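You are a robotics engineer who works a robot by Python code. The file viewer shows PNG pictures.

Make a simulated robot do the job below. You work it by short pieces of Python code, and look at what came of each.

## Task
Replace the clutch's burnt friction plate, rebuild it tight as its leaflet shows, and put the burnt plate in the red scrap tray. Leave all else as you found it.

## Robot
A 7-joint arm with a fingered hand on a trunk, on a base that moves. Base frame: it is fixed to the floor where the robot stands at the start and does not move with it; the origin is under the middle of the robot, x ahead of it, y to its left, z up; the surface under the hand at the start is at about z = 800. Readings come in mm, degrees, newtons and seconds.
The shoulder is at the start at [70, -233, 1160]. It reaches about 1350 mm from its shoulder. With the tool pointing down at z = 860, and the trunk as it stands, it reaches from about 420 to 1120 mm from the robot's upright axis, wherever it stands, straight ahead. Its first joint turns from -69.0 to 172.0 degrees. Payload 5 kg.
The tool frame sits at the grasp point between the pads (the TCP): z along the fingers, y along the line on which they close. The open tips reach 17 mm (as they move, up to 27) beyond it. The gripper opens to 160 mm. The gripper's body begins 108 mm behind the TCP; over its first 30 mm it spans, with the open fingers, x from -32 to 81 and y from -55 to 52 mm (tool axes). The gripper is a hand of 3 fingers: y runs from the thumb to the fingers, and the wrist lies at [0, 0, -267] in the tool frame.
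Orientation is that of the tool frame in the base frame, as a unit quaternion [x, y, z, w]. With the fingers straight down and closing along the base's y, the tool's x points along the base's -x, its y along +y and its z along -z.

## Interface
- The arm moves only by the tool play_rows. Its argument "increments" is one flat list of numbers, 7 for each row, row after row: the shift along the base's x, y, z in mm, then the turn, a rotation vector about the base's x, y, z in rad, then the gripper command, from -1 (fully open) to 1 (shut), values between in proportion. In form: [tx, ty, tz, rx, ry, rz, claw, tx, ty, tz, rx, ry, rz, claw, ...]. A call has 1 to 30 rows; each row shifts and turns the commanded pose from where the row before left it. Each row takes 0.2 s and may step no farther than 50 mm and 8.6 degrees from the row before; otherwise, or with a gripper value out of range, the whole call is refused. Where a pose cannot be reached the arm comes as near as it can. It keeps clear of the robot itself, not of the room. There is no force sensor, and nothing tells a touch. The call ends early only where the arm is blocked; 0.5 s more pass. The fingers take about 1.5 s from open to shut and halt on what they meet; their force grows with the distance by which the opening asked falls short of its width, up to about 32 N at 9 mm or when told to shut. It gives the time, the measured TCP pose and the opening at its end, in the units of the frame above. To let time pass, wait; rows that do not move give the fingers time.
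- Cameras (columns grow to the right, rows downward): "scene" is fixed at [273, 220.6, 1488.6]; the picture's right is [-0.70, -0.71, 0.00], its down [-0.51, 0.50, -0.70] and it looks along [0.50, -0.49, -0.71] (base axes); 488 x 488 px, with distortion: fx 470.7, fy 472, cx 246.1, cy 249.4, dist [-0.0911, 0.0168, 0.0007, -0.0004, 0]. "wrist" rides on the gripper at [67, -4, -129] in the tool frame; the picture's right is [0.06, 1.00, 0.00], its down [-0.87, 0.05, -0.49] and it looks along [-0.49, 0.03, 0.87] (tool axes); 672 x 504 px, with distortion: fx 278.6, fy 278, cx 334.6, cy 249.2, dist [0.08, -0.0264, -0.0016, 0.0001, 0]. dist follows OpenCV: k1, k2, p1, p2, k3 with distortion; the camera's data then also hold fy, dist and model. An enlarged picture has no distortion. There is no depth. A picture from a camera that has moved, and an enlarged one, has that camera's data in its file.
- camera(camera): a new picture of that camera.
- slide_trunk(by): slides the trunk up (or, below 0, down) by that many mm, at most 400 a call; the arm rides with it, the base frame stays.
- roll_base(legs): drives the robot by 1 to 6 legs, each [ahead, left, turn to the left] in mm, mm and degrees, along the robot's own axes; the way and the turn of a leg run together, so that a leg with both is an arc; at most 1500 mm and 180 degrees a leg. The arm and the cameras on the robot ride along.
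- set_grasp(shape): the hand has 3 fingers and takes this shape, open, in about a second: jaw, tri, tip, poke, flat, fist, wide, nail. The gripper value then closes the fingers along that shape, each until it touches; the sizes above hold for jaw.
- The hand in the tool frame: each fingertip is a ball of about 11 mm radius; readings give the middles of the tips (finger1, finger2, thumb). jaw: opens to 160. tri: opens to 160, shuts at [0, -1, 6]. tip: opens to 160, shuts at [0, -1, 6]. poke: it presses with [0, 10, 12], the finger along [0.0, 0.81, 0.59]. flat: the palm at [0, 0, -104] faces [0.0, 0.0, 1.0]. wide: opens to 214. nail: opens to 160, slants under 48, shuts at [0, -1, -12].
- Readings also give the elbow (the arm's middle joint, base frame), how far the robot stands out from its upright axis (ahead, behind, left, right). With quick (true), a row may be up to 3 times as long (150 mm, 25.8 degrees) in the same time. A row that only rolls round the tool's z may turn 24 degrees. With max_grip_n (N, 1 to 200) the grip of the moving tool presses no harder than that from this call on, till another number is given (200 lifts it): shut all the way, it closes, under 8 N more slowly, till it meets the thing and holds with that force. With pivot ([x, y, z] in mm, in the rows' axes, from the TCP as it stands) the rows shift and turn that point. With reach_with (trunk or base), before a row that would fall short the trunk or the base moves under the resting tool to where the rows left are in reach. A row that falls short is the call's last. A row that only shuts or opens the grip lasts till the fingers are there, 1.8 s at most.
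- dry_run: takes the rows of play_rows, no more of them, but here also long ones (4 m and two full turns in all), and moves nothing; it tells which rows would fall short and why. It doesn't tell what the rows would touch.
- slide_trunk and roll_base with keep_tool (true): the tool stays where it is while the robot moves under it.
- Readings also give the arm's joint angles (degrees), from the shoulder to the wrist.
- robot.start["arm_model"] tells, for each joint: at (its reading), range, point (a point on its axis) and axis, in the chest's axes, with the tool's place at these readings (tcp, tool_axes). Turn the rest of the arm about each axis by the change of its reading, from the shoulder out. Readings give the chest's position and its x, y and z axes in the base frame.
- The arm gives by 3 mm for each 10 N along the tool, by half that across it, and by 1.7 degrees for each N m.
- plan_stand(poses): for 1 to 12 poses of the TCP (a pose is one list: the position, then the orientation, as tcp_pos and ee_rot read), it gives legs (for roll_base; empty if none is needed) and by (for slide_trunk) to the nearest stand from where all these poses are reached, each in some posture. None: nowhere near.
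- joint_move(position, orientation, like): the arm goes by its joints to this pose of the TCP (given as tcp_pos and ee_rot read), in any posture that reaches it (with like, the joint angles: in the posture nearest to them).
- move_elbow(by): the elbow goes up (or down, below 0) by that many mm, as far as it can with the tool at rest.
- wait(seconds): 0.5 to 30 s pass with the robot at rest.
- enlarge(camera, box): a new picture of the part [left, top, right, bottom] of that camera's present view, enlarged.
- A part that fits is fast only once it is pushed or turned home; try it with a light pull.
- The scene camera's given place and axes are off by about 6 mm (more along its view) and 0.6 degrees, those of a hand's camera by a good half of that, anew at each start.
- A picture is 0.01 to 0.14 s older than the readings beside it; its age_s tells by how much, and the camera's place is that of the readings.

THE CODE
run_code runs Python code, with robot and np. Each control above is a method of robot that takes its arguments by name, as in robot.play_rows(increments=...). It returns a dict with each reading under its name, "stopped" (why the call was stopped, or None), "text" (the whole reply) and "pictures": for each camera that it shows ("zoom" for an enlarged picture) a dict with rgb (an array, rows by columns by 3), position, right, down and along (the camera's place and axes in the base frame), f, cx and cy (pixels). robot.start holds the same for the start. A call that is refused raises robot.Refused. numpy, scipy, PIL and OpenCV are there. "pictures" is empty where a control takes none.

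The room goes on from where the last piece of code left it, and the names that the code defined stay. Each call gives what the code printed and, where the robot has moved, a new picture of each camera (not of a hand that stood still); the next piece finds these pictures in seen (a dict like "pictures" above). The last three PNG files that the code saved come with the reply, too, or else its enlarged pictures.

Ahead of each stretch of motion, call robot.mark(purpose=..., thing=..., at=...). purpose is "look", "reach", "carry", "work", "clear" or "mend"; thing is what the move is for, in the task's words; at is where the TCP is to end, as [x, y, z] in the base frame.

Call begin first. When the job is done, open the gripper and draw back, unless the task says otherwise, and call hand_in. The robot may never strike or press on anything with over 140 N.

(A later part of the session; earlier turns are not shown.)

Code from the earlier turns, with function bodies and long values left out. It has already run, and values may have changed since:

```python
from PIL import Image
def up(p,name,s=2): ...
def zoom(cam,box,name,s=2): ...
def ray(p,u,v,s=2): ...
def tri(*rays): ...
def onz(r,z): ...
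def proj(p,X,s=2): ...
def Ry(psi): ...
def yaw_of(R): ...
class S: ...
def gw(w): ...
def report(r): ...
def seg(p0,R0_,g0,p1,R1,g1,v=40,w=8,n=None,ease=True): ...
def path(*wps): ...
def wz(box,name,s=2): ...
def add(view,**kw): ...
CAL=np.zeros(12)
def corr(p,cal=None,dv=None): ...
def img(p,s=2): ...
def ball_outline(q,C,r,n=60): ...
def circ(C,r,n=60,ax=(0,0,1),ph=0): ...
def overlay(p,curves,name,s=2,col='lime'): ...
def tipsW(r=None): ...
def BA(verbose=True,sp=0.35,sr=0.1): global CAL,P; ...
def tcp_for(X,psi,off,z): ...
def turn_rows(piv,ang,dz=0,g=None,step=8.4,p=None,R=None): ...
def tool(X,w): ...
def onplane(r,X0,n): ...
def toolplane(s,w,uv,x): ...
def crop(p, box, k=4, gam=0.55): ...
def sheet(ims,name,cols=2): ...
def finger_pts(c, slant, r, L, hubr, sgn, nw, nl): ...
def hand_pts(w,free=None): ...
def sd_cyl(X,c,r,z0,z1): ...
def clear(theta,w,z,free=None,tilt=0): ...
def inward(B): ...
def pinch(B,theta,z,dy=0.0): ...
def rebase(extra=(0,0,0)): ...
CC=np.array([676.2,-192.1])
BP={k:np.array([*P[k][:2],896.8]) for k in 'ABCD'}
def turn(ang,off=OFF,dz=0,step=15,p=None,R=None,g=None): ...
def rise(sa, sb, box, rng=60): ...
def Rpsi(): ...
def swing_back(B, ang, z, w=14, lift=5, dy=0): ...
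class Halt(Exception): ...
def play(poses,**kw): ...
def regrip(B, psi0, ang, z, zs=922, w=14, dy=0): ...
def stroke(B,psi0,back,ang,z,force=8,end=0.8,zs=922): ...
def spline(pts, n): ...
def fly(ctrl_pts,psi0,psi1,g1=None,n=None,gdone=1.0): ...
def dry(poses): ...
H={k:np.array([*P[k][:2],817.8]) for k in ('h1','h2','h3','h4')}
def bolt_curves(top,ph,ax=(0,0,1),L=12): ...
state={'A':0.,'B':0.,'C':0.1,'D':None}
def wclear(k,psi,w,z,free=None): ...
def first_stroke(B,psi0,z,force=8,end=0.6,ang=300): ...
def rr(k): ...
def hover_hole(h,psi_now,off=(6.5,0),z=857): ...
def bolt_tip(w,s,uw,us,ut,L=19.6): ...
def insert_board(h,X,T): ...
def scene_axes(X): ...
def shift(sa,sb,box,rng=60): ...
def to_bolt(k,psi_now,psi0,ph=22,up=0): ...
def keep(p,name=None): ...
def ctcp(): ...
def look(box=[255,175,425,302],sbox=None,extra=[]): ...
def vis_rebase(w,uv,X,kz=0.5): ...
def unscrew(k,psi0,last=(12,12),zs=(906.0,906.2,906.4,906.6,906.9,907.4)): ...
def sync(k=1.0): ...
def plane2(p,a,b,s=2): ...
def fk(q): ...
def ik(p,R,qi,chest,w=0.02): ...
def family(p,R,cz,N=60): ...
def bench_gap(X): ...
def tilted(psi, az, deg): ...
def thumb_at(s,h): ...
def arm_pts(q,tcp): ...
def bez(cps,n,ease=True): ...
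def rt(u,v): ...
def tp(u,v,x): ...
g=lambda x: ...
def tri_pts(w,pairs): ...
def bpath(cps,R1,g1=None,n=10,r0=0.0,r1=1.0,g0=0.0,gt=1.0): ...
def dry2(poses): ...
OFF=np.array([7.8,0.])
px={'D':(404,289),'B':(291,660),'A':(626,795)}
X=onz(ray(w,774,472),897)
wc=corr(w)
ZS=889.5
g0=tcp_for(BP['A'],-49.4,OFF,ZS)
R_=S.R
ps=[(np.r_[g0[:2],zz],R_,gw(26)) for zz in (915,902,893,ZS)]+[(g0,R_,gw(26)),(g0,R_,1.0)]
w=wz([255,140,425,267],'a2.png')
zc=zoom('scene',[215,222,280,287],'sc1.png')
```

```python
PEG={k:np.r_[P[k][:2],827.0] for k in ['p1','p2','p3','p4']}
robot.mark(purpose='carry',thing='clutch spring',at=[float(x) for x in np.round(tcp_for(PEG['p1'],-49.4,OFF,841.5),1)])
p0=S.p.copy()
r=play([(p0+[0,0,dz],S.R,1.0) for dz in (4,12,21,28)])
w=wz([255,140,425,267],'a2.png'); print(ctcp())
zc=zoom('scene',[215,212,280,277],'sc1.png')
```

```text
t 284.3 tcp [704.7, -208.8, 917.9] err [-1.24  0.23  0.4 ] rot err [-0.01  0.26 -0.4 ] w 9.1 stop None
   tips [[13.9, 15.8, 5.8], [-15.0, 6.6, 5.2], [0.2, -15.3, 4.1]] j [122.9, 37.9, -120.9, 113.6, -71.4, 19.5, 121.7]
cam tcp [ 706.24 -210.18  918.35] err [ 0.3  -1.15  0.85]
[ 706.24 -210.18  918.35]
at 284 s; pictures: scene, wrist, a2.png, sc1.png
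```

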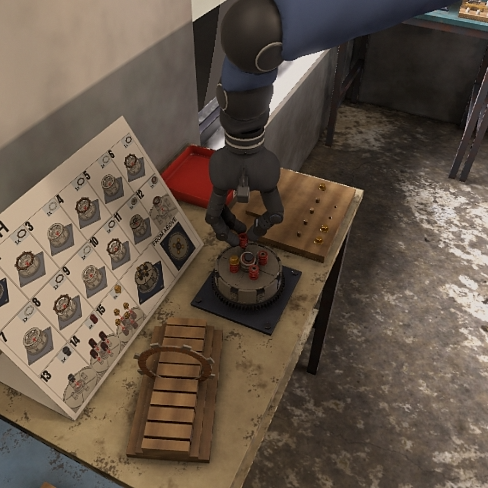

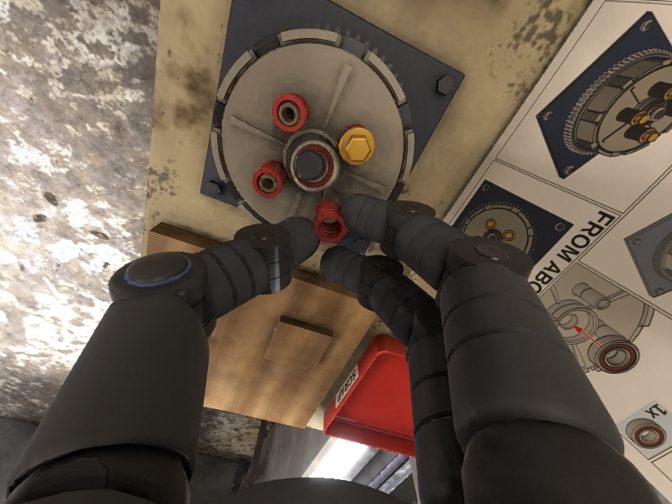

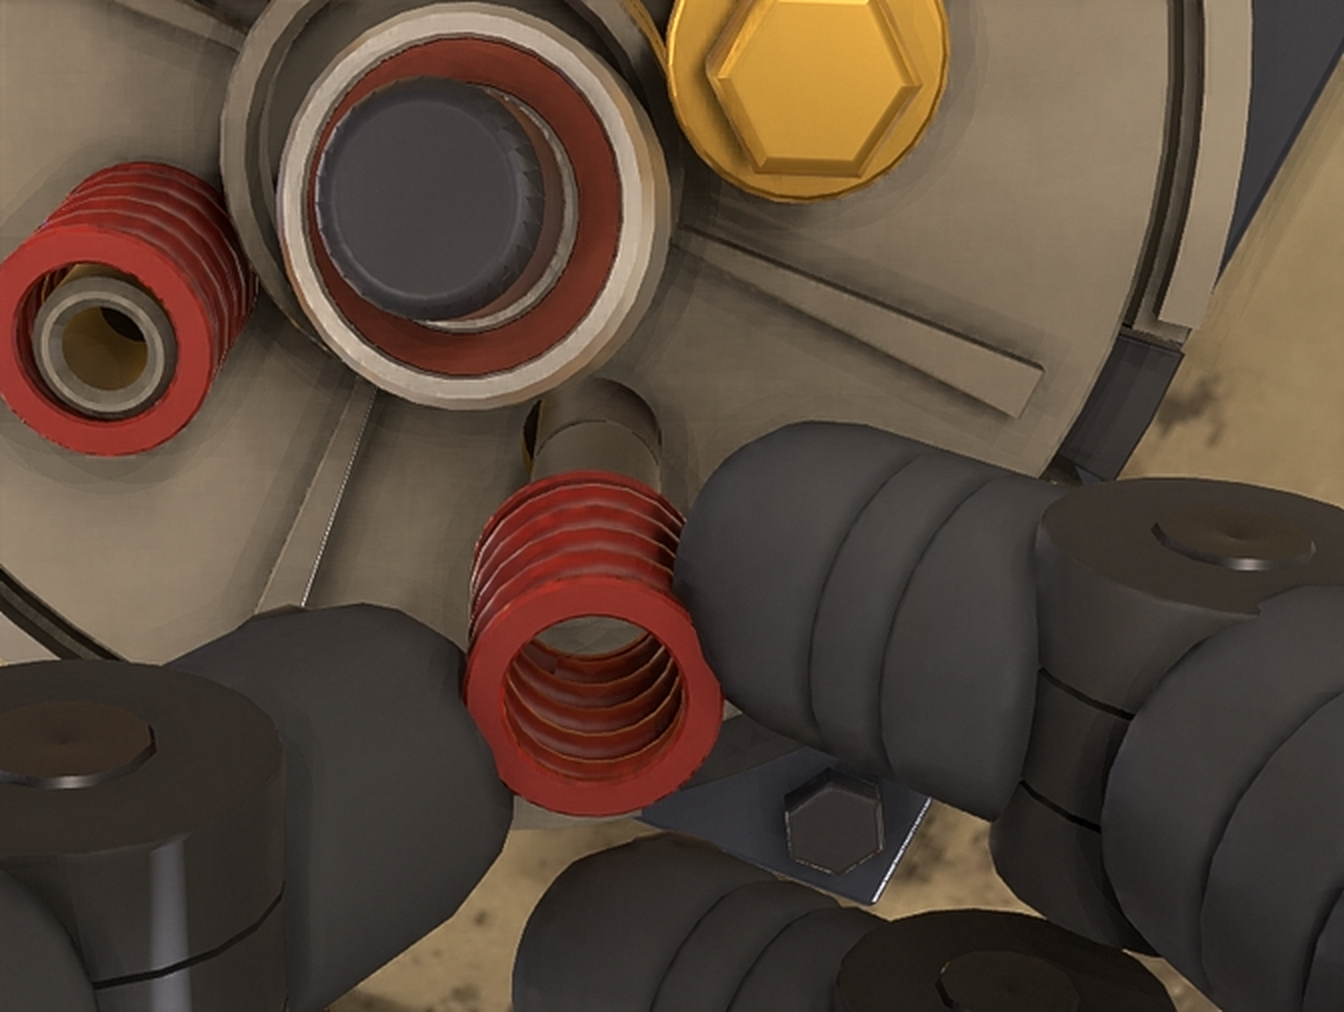

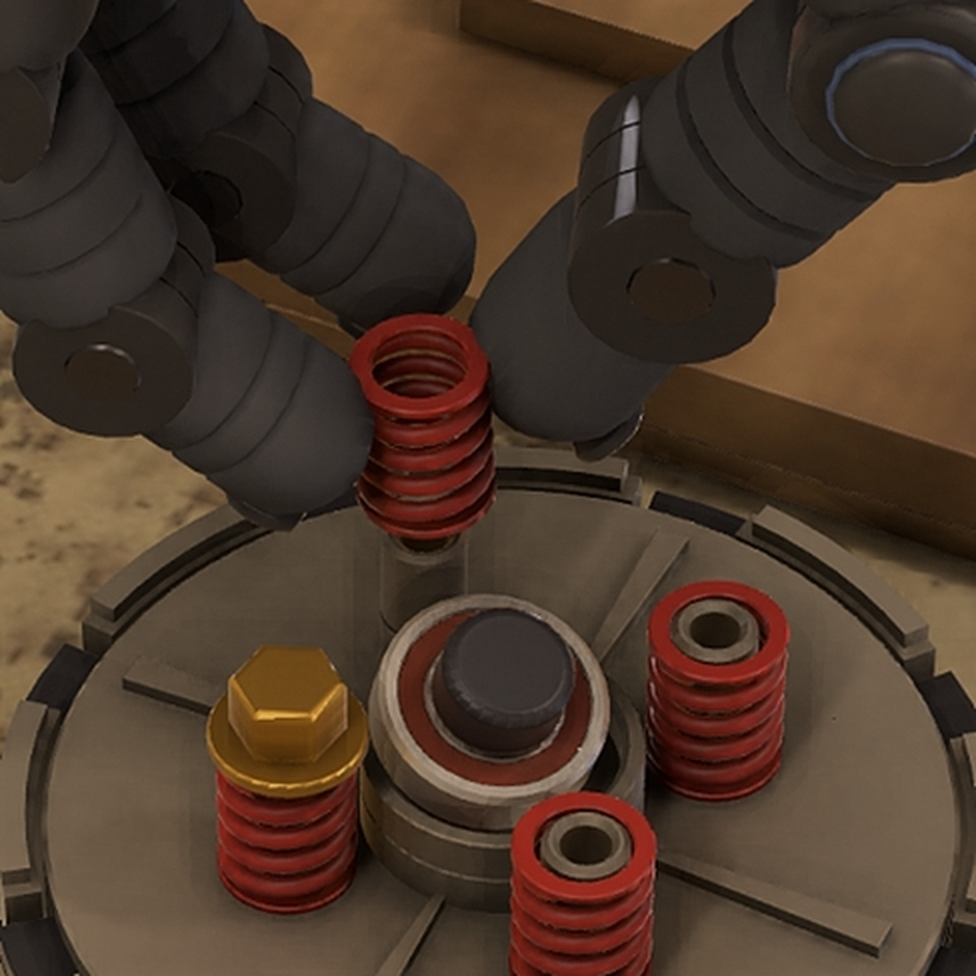

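```python
def tray_(w,u,v):
    wc=corr(w); o,d=ray(wc,u,v); Rt=wc['Rt'] if 'Rt' in wc else w['Rt']
    return o,d
def spring_pose(w,top,apex,zt=2.3,L=21.0,r=7.85):
    # in the frame of the camera-derived TCP (w['tcp'], w['Rt'])
    wc=corr(w); Rt=w['Rt']; out=[]
    for uv,z in ((top,zt),(apex,zt+L)):
        o,d=ray(wc,*uv); o=Rt.inv().apply(o-w['tcp']); d=Rt.inv().apply(d)
        out.append(o+d*(z-o[2])/d[2])
    T,Bm=out; Bm=Bm-np.array([r,0,0])
    return T,Bm
T_,B_=spring_pose(w,(594.5,695),(583,470)); print(T_,B_)
overlay(w,[circ(w['tcp']+w['Rt'].apply(T_),7.85),circ(w['tcp']+w['Rt'].apply(B_),7.85),circ(w['tcp']+w['Rt'].apply(B_),5.6)],'a2.png')
goal=PEG['p1']+[0,0,4]-S.R.apply(B_); print(goal)
ps=bpath([S.p+np.array([0,-60,12]),goal+np.array([0,10,55]),goal],S.R,n=8)
print([np.round(p[0]) for p in ps])
r=play(ps)
w=wz([255,140,425,267],'a3.png'); print(ctcp())
zc=zoom('scene',[275,200,325,250],'sc1.png')
```

```text
[8.01 1.25 2.3 ] [ 7.75 -0.28 23.3 ]
[ 699.21 -364.05  854.3 ]
[array([ 706., -223.,  920.]), array([ 705., -246.,  921.]), array([ 704., -275.,  918.]), array([ 703., -305.,  911.]), array([ 701., -332.,  898.]), array([ 700., -351.,  882.]), array([ 699., -361.,  866.]), array([ 699., -364.,  854.])]
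t 286.3 tcp [697.1, -365.8, 853.6] err [-2.11 -1.75 -0.7 ] rot err [ 0.04  0.36 -0.4 ] w 9.1 stop None
   tips [[13.9, 15.8, 5.8], [-15.0, 6.6, 5.2], [0.2, -15.3, 4.1]] j [122.9, 50.7, -129.1, 112.8, -71.0, 13.7, 107.1]
cam tcp [ 697.86 -363.99  854.82] err [-1.35  0.06  0.52]
[ 697.86 -363.99  854.82]
at 286 s; pictures: scene, wrist, a2.png, a3.png, sc1.png
```

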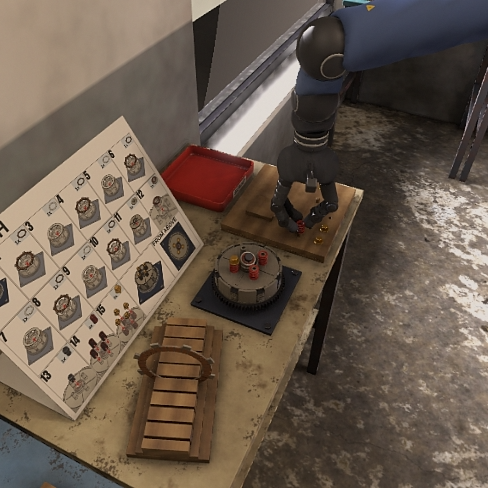

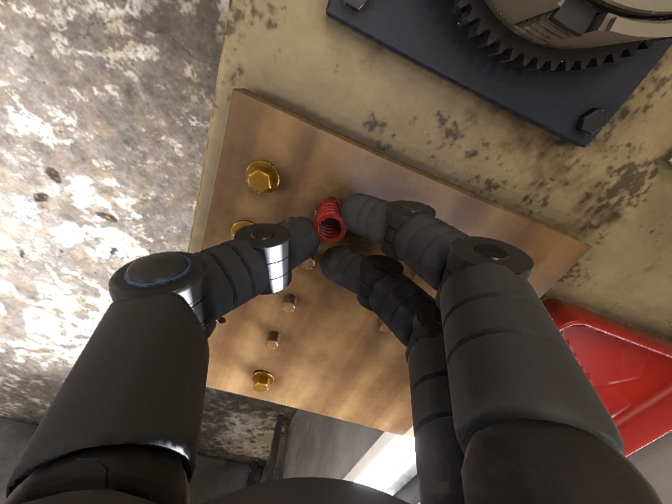

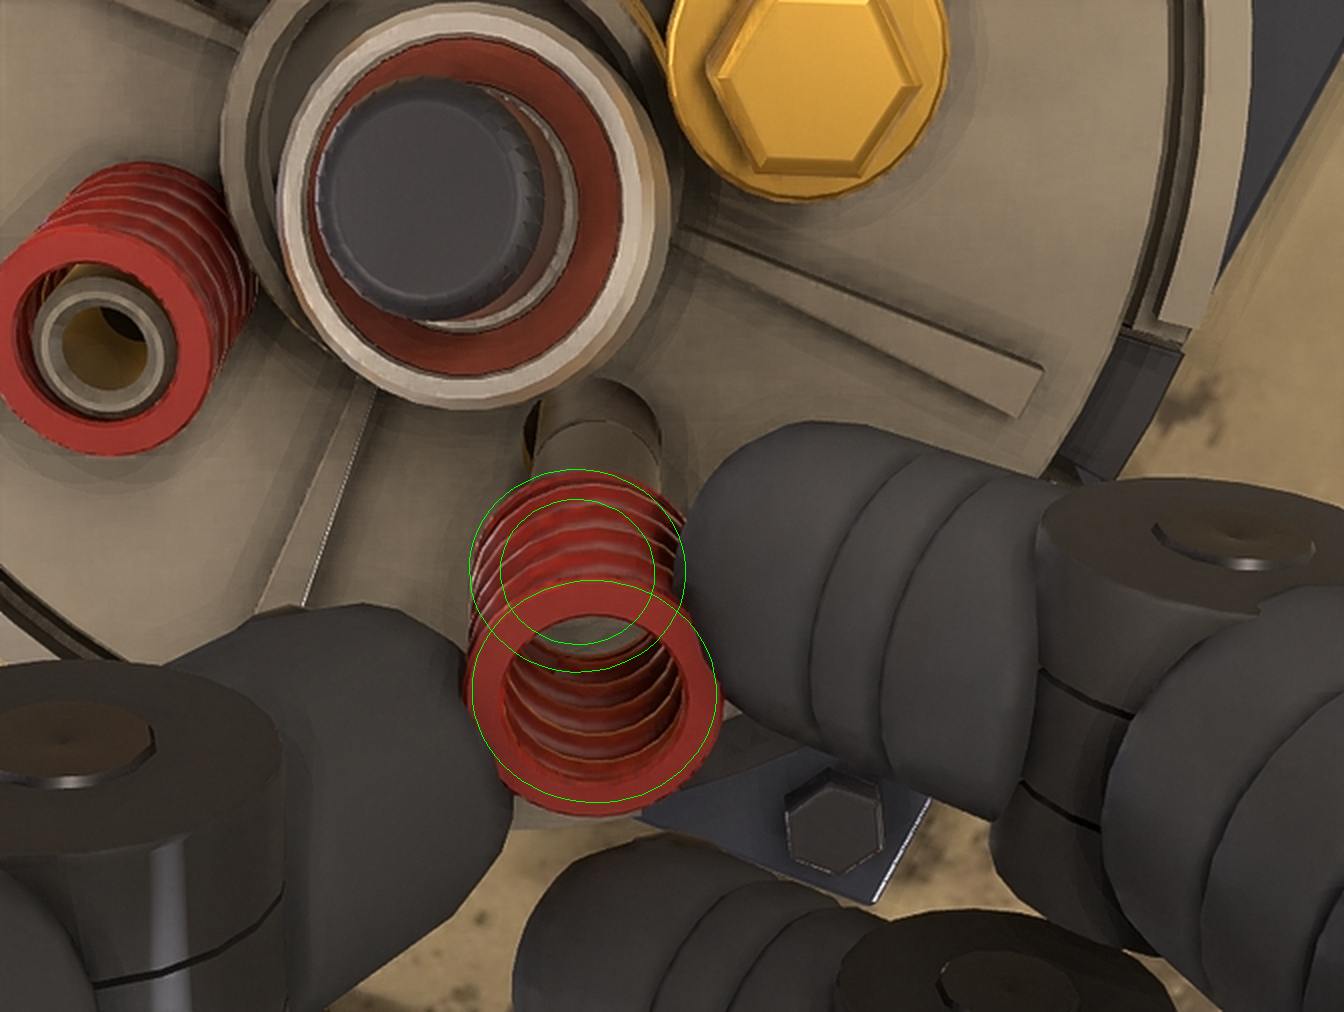

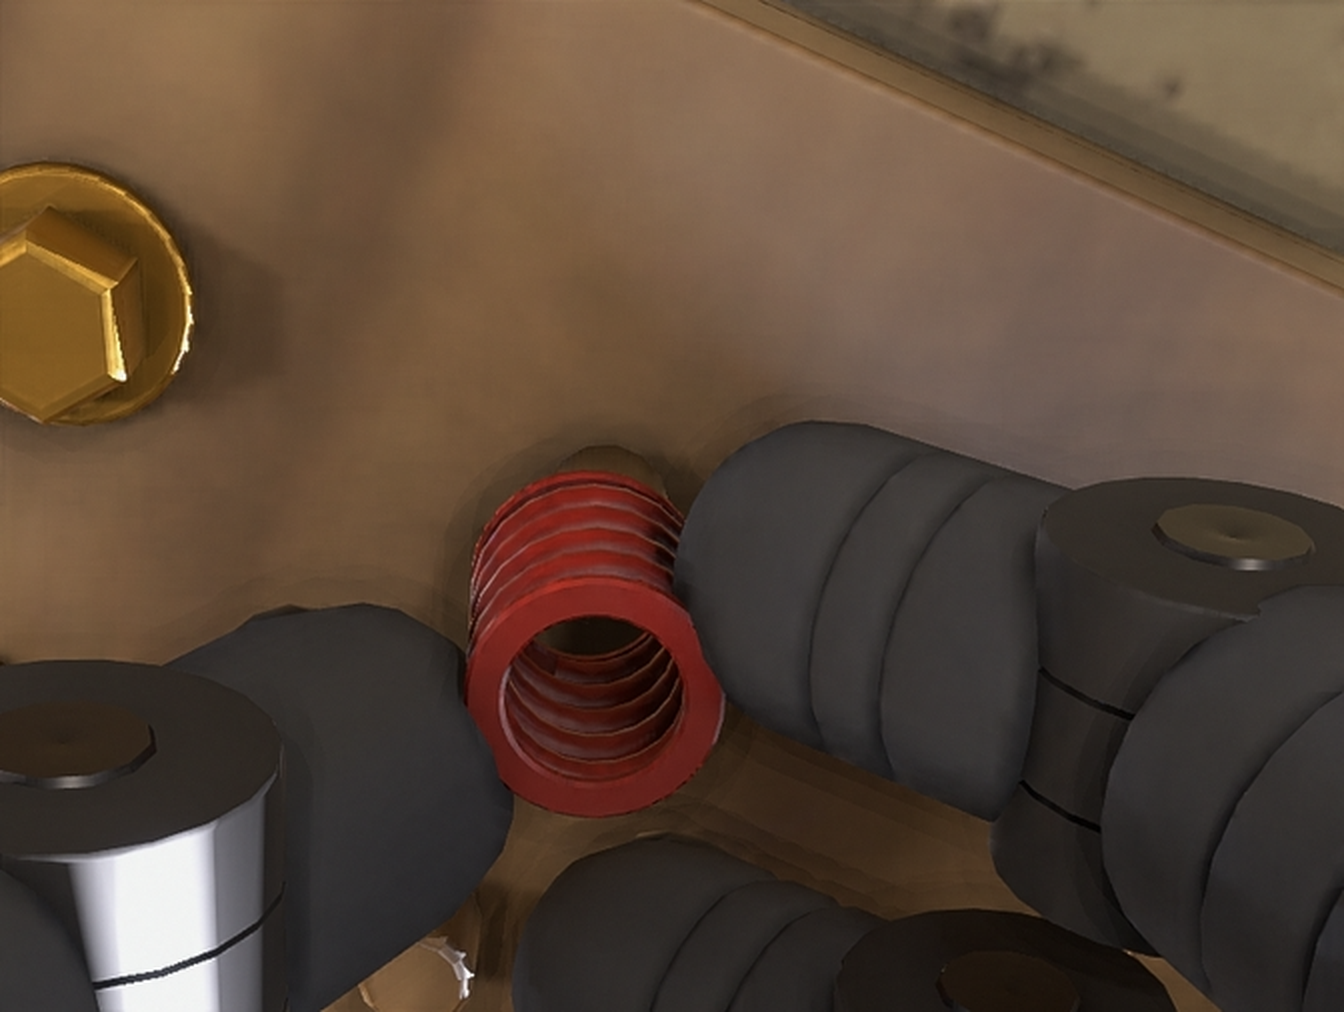

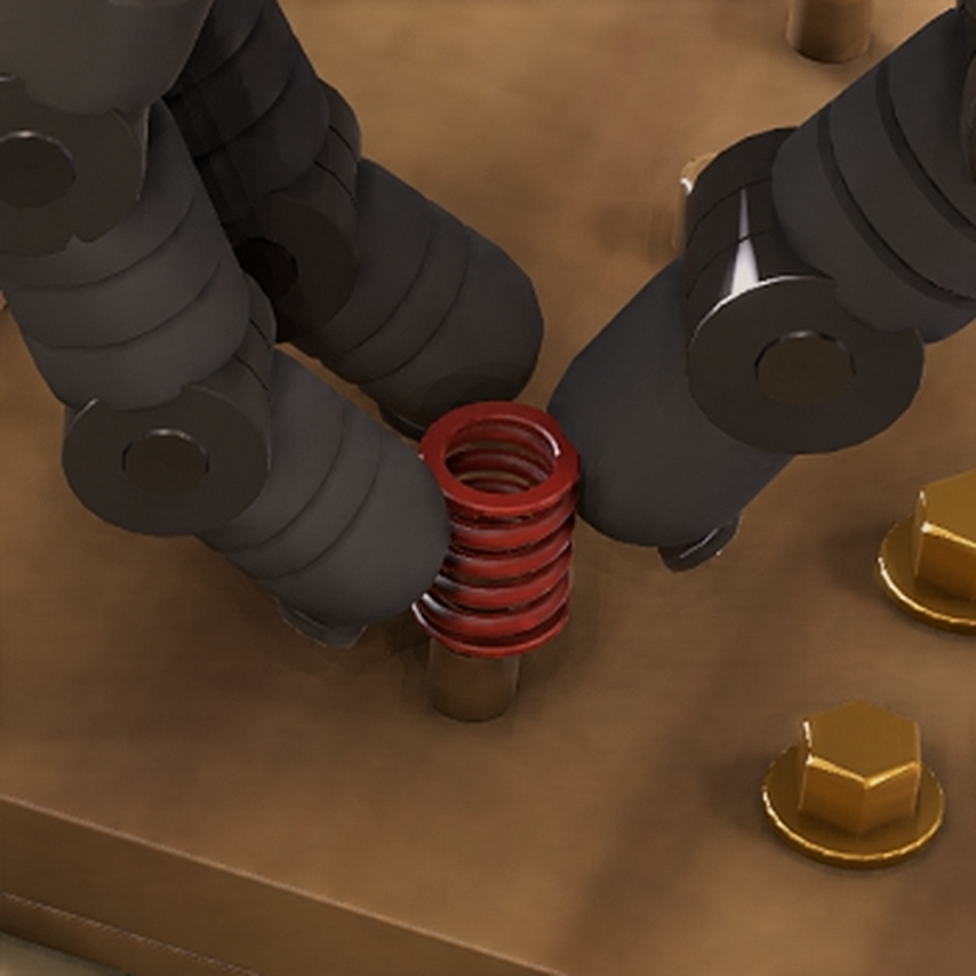

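```python
wc=corr(w); xt=w['Rt'].apply([1,0,0])
pg_=onz(ray(wc,606,446),817.8)-4.5*xt; print('peg seen',pg_-PEG['p1'])
T_,B_=spring_pose(w,(594.5,695),(585,470),r=8.1); print(T_,B_)
Bb=w['tcp']+w['Rt'].apply(B_); print('bottom-peg',Bb-np.r_[pg_[:2],827], Bb-PEG['p1'])
print('h1 bolt',onz(ray(wc,60,293),819.4)-H['h1'])
overlay(w,[circ(w['tcp']+w['Rt'].apply(B_),8.1),circ(w['tcp']+w['Rt'].apply(B_),5.7),circ(PEG['p1']-[0,0,9.2],4.5),circ(PEG['p1'],4.5),circ(H['h1']+[0,0,1.6],9.4)],'a2.png')
```

```text
peg seen [-0.54  1.47 -9.2 ]
[8.   1.26 2.3 ] [ 7.5  -0.13 23.3 ]
bottom-peg [-0.6  -1.51  4.52] [-1.14 -0.05  4.52]
h1 bolt [-1.24  1.1   1.6 ]
at 286 s; pictures: a2.png
```

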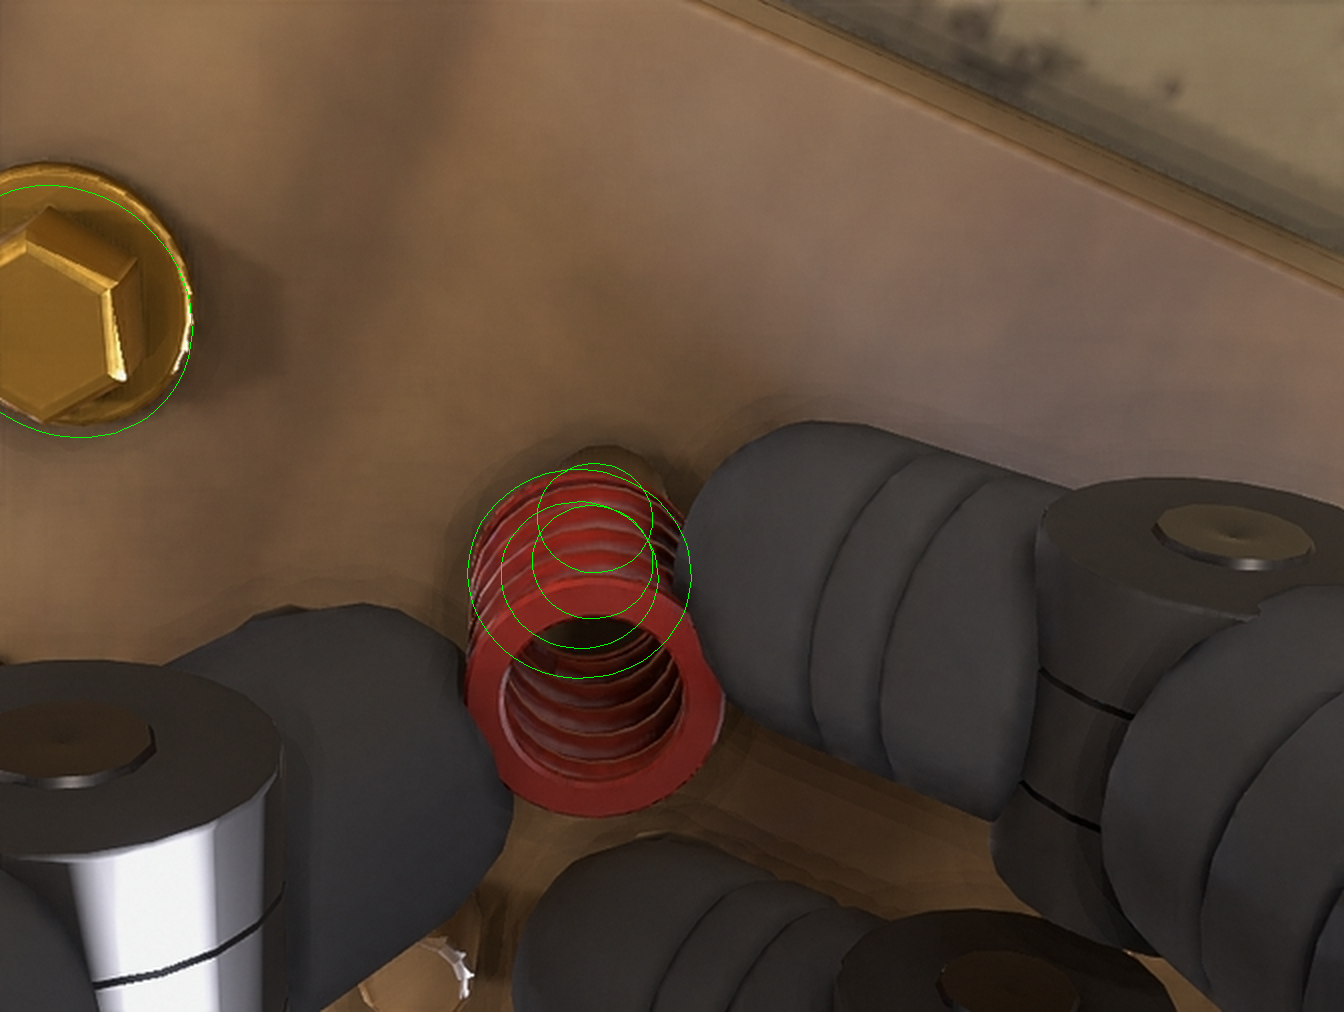

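```python
SBOX=[255,140,425,267]
def redmask(w):
    a=w['rgb'].astype(float); m=(a[...,0]>1.9*a[...,1])&(a[...,0]>50)
    mm=np.zeros_like(m); mm[215:425,210:385]=m[215:425,210:385]; return mm
def redc(w):
    m=redmask(w); ys,xs=np.nonzero(m); return np.array([xs.mean(),ys.mean(),len(xs)/100])
c0=redc(w)
p0=S.p.copy(); d=np.array([0.8,1.5,0])
r=play([(p0+d+[0,0,dz],S.R,1.0) for dz in (-0.5,-2,-5,-9,-12.7)])
w=wz(SBOX,'a3.png'); c1=redc(w); print(c0,c1,ctcp())
zc=zoom('scene',[275,200,325,250],'sc1.png')
```

```text
t 287.7 tcp [698.7, -361.9, 841.4] err [-1.31  0.65 -0.2 ] rot err [-0.11  0.3  -0.4 ] w 9.0 stop None
   tips [[13.9, 15.8, 5.8], [-15.0, 6.6, 5.2], [0.2, -16.2, 4.2]] j [121.7, 50.4, -129.0, 112.6, -70.5, 12.8, 107.4]
cam tcp [ 699.37 -363.58  842.68] err [-0.65 -1.03  1.08]
[291.39 322.92 136.02] [288.21 325.03 134.15] [ 699.37 -363.58  842.68]
at 288 s; pictures: scene, wrist, a3.png, sc1.png
```

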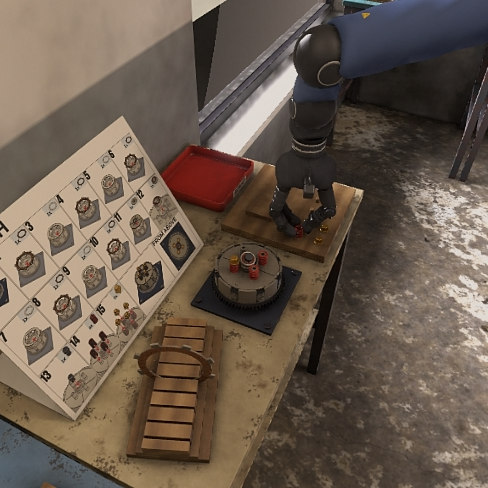

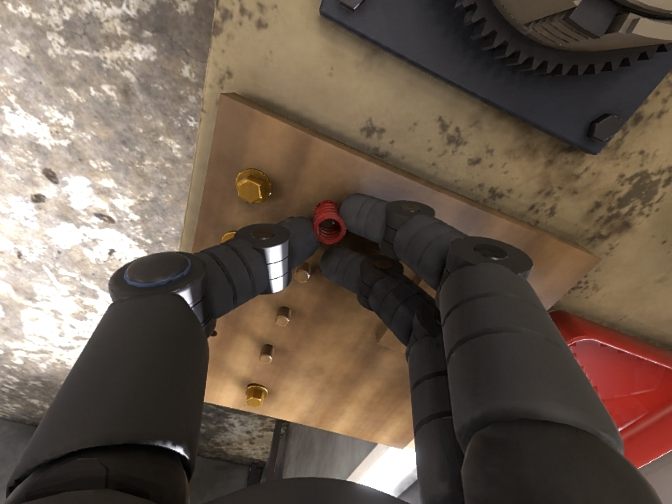

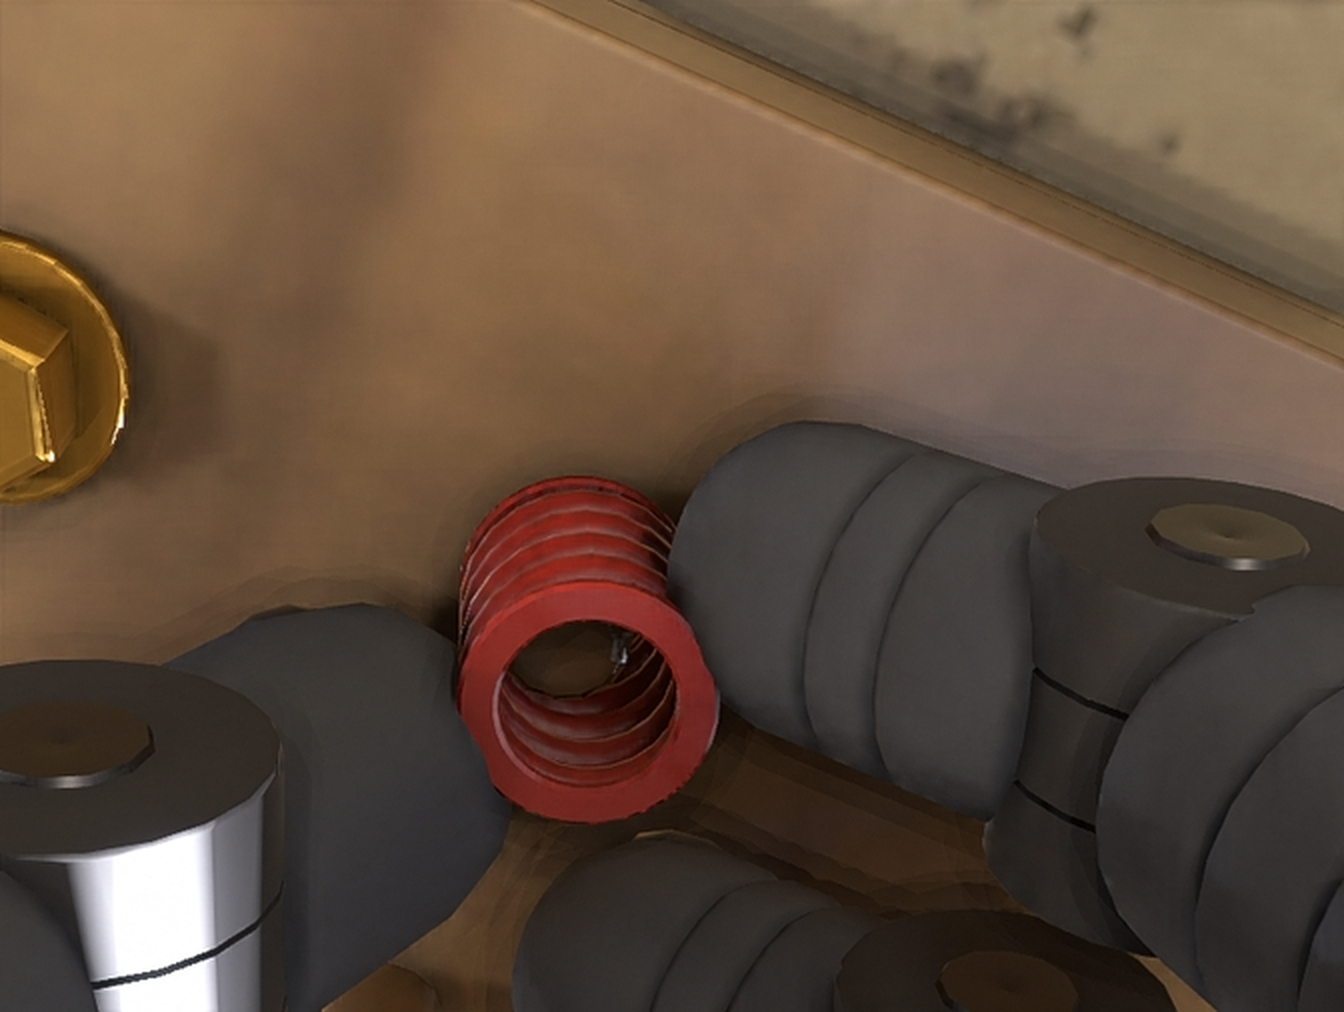

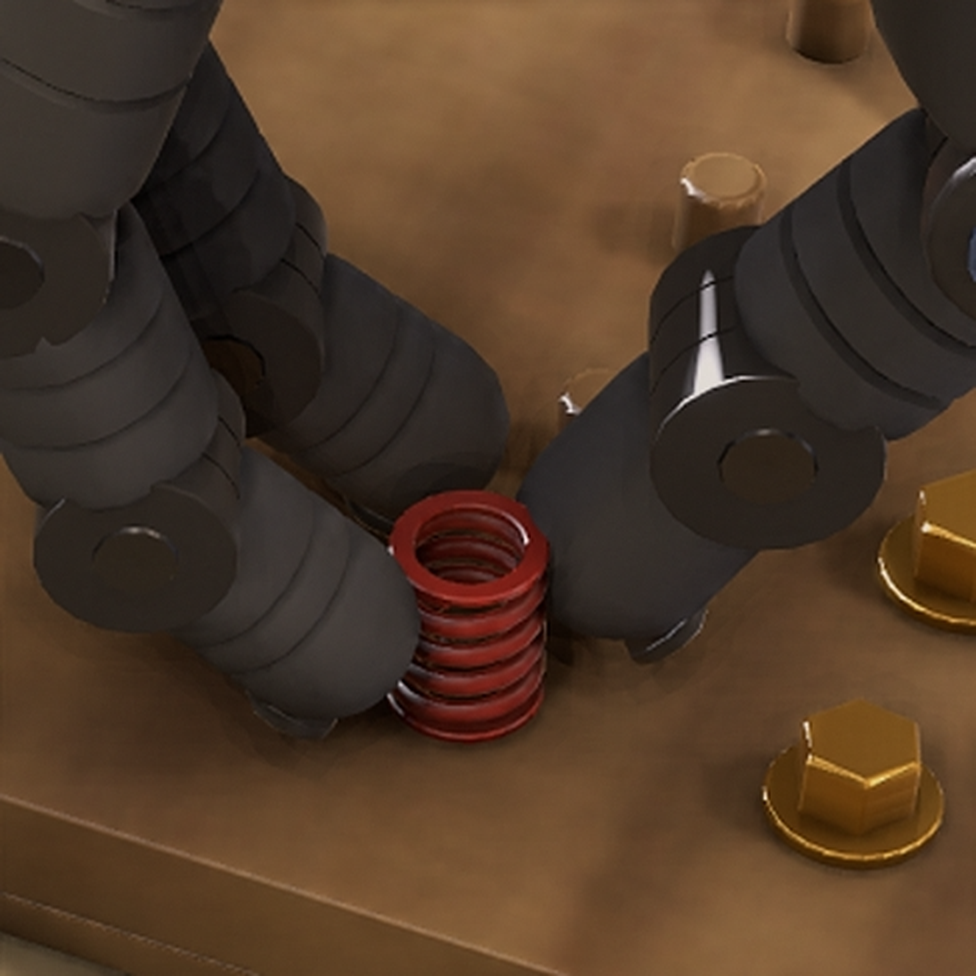

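```python
def ypath(cps,psi0,psi1,g1=None,n=10,r0=0.0,r1=1.0,g0=0.0,gt=1.0,start=None,gs=None):
    st=S.p if start is None else start; gs=S.g if gs is None else gs
    pts=bez([st]+list(cps),n); out=[]
    for i,p in enumerate(pts):
        t=(i+1)/n; s=np.clip((t-r0)/(r1-r0),0,1); s=0.6*s+0.4*s*s*(3-2*s)
        u=np.clip((t-g0)/(gt-g0),0,1)
        out.append((p,Ry(psi0+(psi1-psi0)*s),gs if g1 is None else gs+(g1-gs)*u))
    return out
def cf(x,y,z,az=21.3):
    a=np.radians(az); return np.array([CC[0]+x*np.cos(a)-y*np.sin(a),CC[1]+x*np.sin(a)+y*np.cos(a),z])
robot.mark(purpose='clear',thing='clutch spring',at=[float(x) for x in np.round(S.p+[0,0,26],1)])
p0=S.p.copy()
r=play([(p0,S.R,gw(26)),(p0+[0,0,8],S.R,gw(26)),(p0+[0,0,26],S.R,gw(26))])
WN=50
thumb_t=np.array([0,-(WN/2+12),5.0])
RN=Ry(111.3)
hov=cf(32,-2.3,912)-RN.apply(thumb_t); print(hov)
robot.mark(purpose='mend',thing='bearing',at=[float(x) for x in np.round(cf(24.4,-2.3,886.3)-RN.apply(thumb_t),1)])
ps=ypath([S.p+np.array([0,10,70]),hov+np.array([0,-40,35]),hov],-49.4,111.3,gw(WN),n=10,r0=0.0,r1=0.9,g0=0.1,gt=0.5)
print([np.round(p[0]) for p in ps])
r=play(ps,quick=True)
w=wz([215,100,455,280],'a3.png'); print(ctcp())
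overlay(w,[circ(np.r_[BP[k][:2],887],4.9) for k in 'ABD']+[circ(np.r_[CC[:2],877],17.5)],'a3.png')
```

```text
t 289.6 tcp [699.0, -362.4, 868.0] err [-1.01  0.15  0.4 ] rot err [-0.01  0.26 -0.4 ] w 26.8 stop None
   tips [[15.3, 22.4, 6.0], [-14.3, 23.0, 6.0], [0.5, -24.7, 4.0]] j [123.9, 50.4, -128.9, 112.8, -71.5, 14.6, 107.4]
[ 672.38 -196.06  917.  ]
[array([ 700., -360.,  879.]), array([ 698., -352.,  894.]), array([ 696., -338.,  910.]), array([ 691., -317.,  923.]), array([ 686., -291.,  932.]), array([ 681., -263.,  935.]), array([ 677., -237.,  934.]), array([ 674., -217.,  929.]), array([ 673., -204.,  922.]), array([ 672., -196.,  917.])]
t 292.6 tcp [671.0, -198.3, 915.4] err [-1.38 -2.24 -1.6 ] rot err [ 0.12 -0.22 -0.11] w 50.2 stop None
   tips [[14.7, 35.0, 6.2], [-15.1, 33.9, 6.1], [0.3, -36.8, 5.2]] j [127.9, 36.4, -126.8, 119.2, -64.9, 19.6, -33.6]
cam tcp [ 672.1  -197.29  915.42] err [-0.27 -1.23 -1.58]
[ 672.1  -197.29  915.42]
at 293 s; pictures: scene, wrist, a3.png
```

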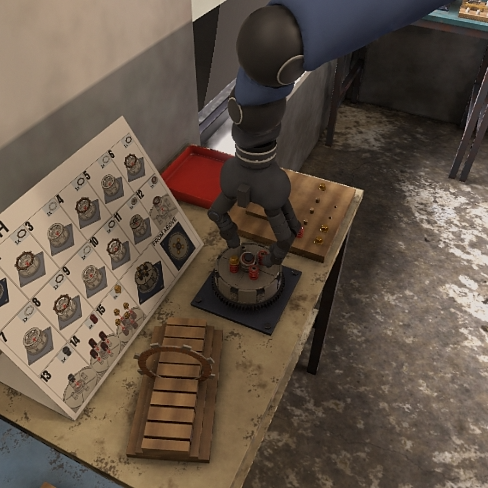

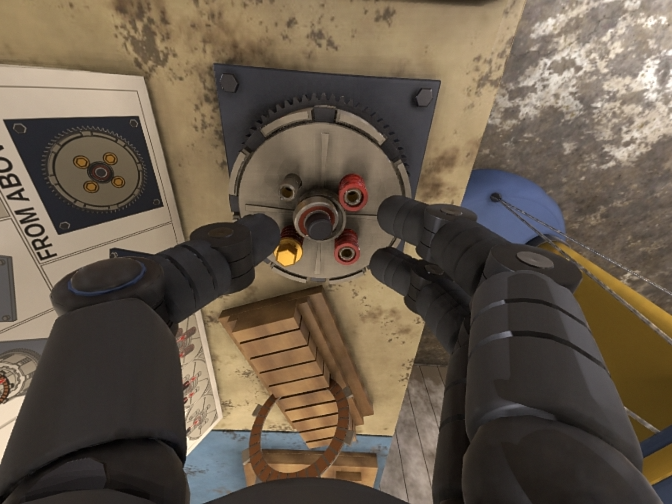

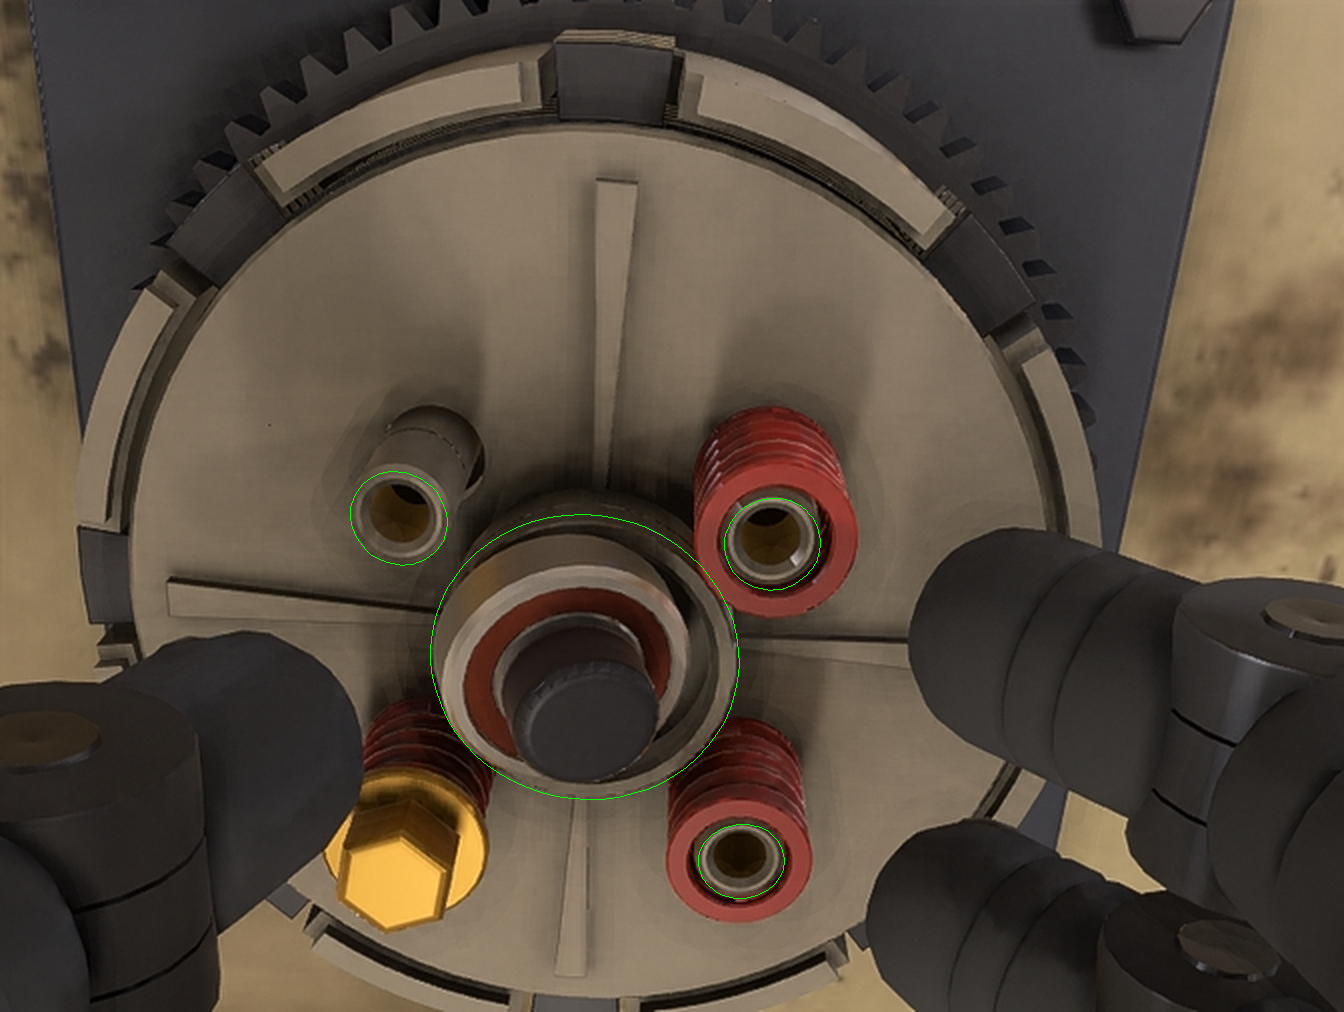

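```python
wc=corr(w)
for zz in (881,883,885): print(zz,onz(ray(wc,565,675),zz)[:2]-CC[:2])
for zz in (888,890,892): print(zz,onz(ray(wc,584,724),zz)[:2]-CC[:2])
S.p=0.5*(S.p+w['tcp'])
def th(x,y,z): return cf(x,y,z)-RN.apply(thumb_t)
ps=[(th(32,-2.5,zz),RN,S.g) for zz in (904,893,886.3)]+[(th(x,-2.5,886.3),RN,S.g) for x in (30,28,26.3,25,24.2)]
r=play(ps)
w=wz([245,150,415,277],'a3.png'); print(ctcp(),S.p)
zc=zoom('scene',[222,232,274,284],'sc1.png')
```

```text
881 [1.97 0.46]
883 [ 2.2 -0.4]
885 [ 2.42 -1.27]
888 [-1.34  1.89]
890 [-1.06  0.96]
892 [-0.78  0.04]
t 294.3 tcp [666.0, -198.3, 890.1] err [ 0.82  0.78 -1.2 ] rot err [ 0.19 -0.13 -0.11] w 50.3 stop None
   tips [[14.7, 35.0, 6.2], [-15.1, 33.9, 6.1], [0.3, -36.8, 5.2]] j [123.9, 37.8, -124.0, 119.9, -66.8, 16.6, -33.4]
cam tcp [ 664.89 -197.15  891.29] err [-0.29  1.93 -0.01]
[ 664.89 -197.15  891.29] [ 665.18 -199.08  891.3 ]
at 294 s; pictures: scene, wrist, a3.png, sc1.png
```

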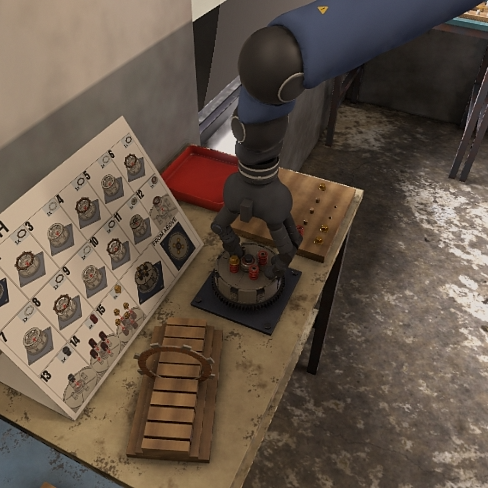

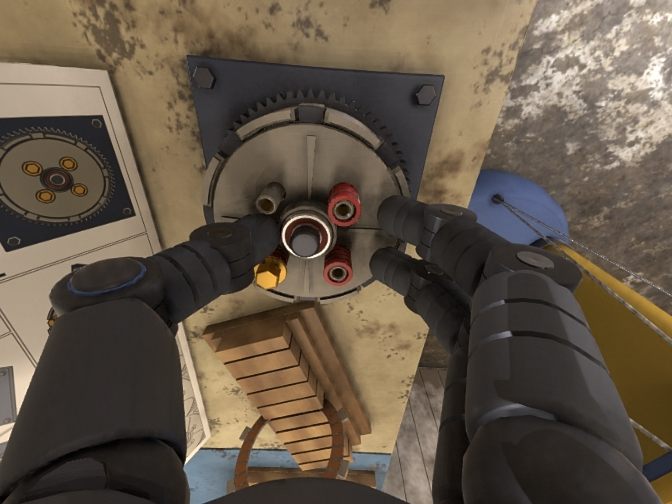

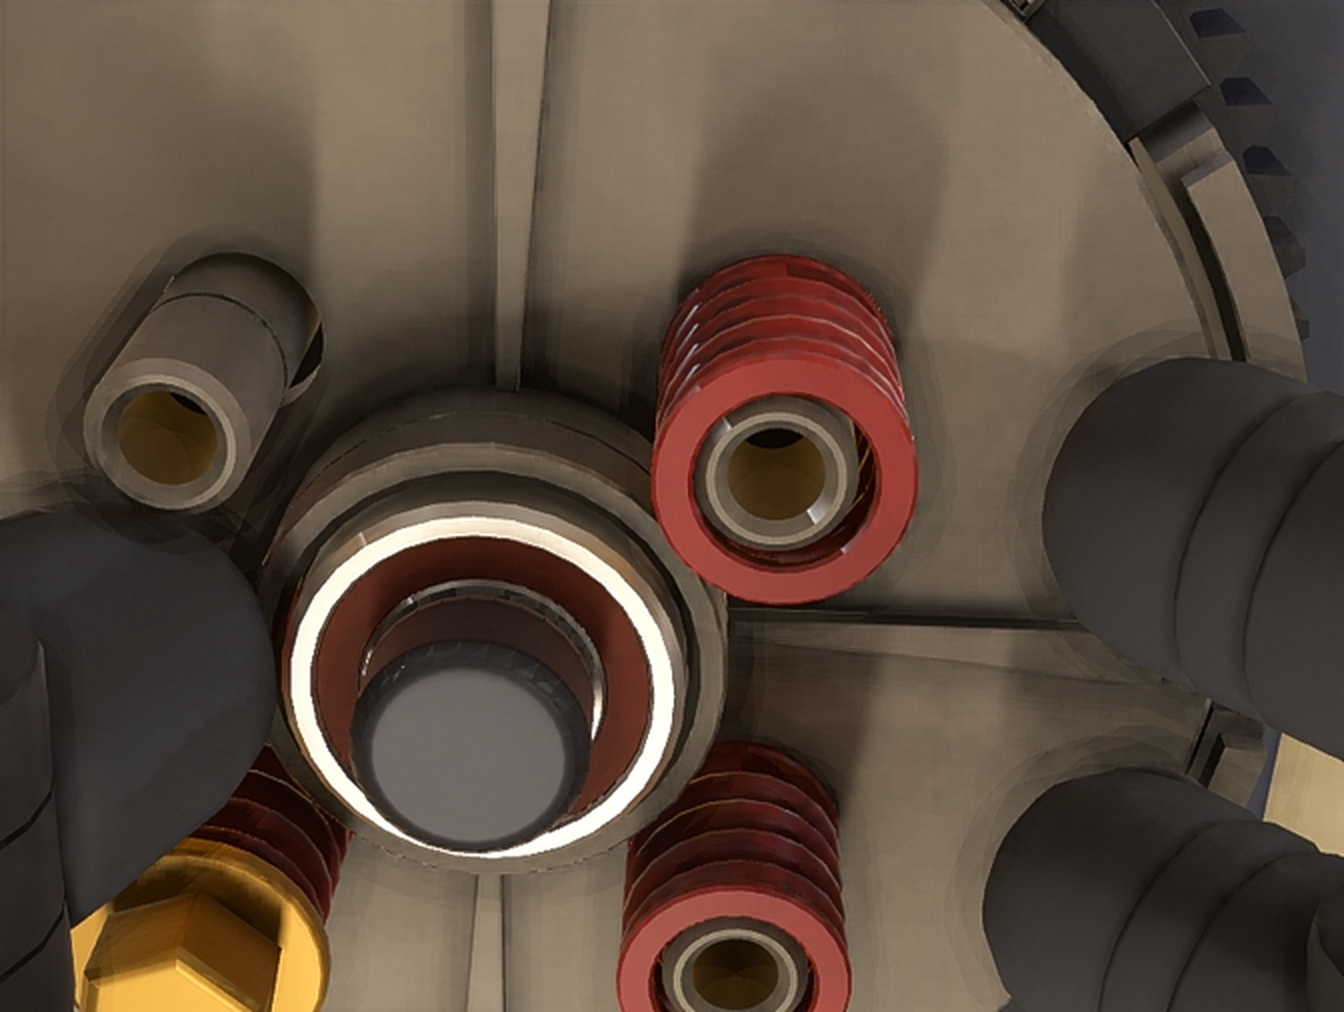

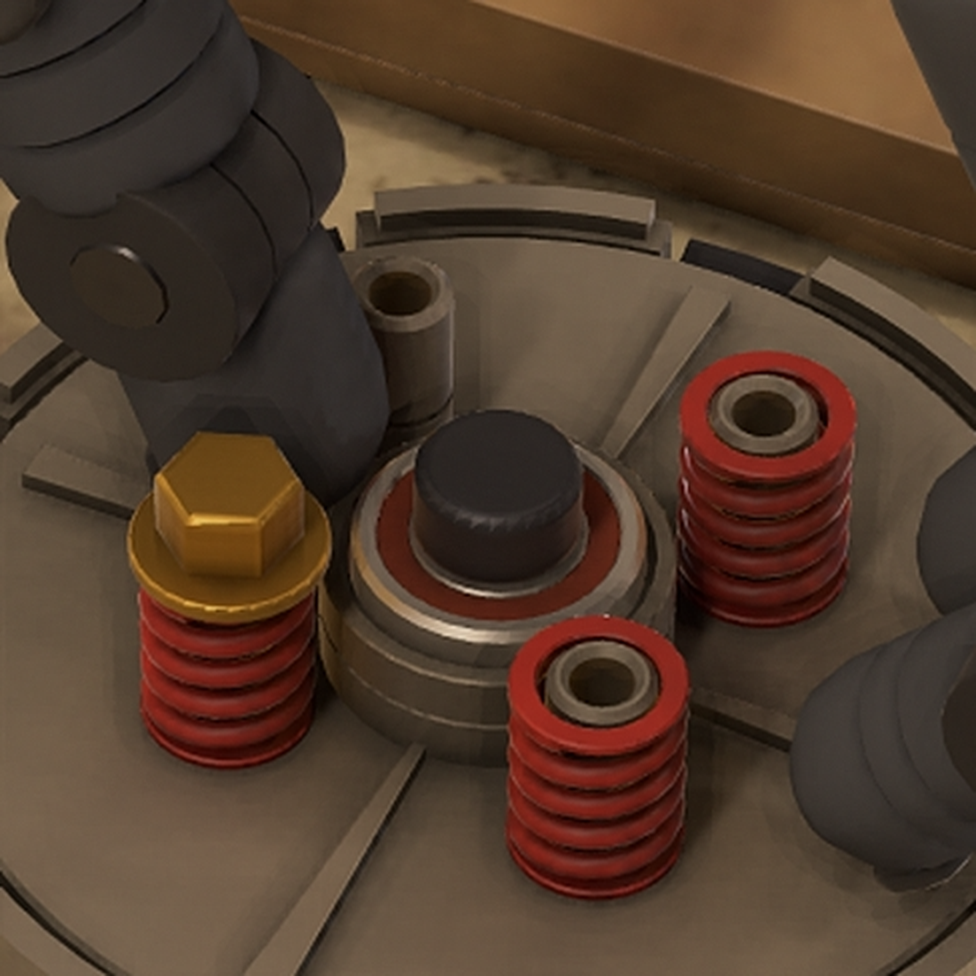

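```python
print({k:v for k,v in robot.start.items() if k not in ('pictures','arm_model','text')})
Image.fromarray(robot.start['pictures']['wrist']['rgb']).save('st.png')
hp_=hand_pts(2); print(type(hp_),len(hp_)); print(np.round(np.array(hp_),1) if len(hp_)<60 else np.round(np.array(hp_)[:60],1))
print(state)
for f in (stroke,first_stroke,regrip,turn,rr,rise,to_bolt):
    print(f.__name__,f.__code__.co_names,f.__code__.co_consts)
```

```text
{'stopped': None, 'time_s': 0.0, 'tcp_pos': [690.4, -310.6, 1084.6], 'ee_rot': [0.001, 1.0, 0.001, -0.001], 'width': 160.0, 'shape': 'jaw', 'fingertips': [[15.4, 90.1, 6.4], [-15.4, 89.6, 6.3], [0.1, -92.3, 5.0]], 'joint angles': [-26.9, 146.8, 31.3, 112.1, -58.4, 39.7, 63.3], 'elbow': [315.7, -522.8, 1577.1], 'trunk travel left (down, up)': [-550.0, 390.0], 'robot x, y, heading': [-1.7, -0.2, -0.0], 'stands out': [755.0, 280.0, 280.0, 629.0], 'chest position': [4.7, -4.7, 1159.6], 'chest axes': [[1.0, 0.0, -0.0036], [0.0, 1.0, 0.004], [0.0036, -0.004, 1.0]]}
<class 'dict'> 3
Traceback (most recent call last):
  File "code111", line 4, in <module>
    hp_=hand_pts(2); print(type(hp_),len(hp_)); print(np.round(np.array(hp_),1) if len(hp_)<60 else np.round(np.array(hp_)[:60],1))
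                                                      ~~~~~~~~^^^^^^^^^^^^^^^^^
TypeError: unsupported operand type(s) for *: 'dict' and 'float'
at 294 s; pictures: st.png
```

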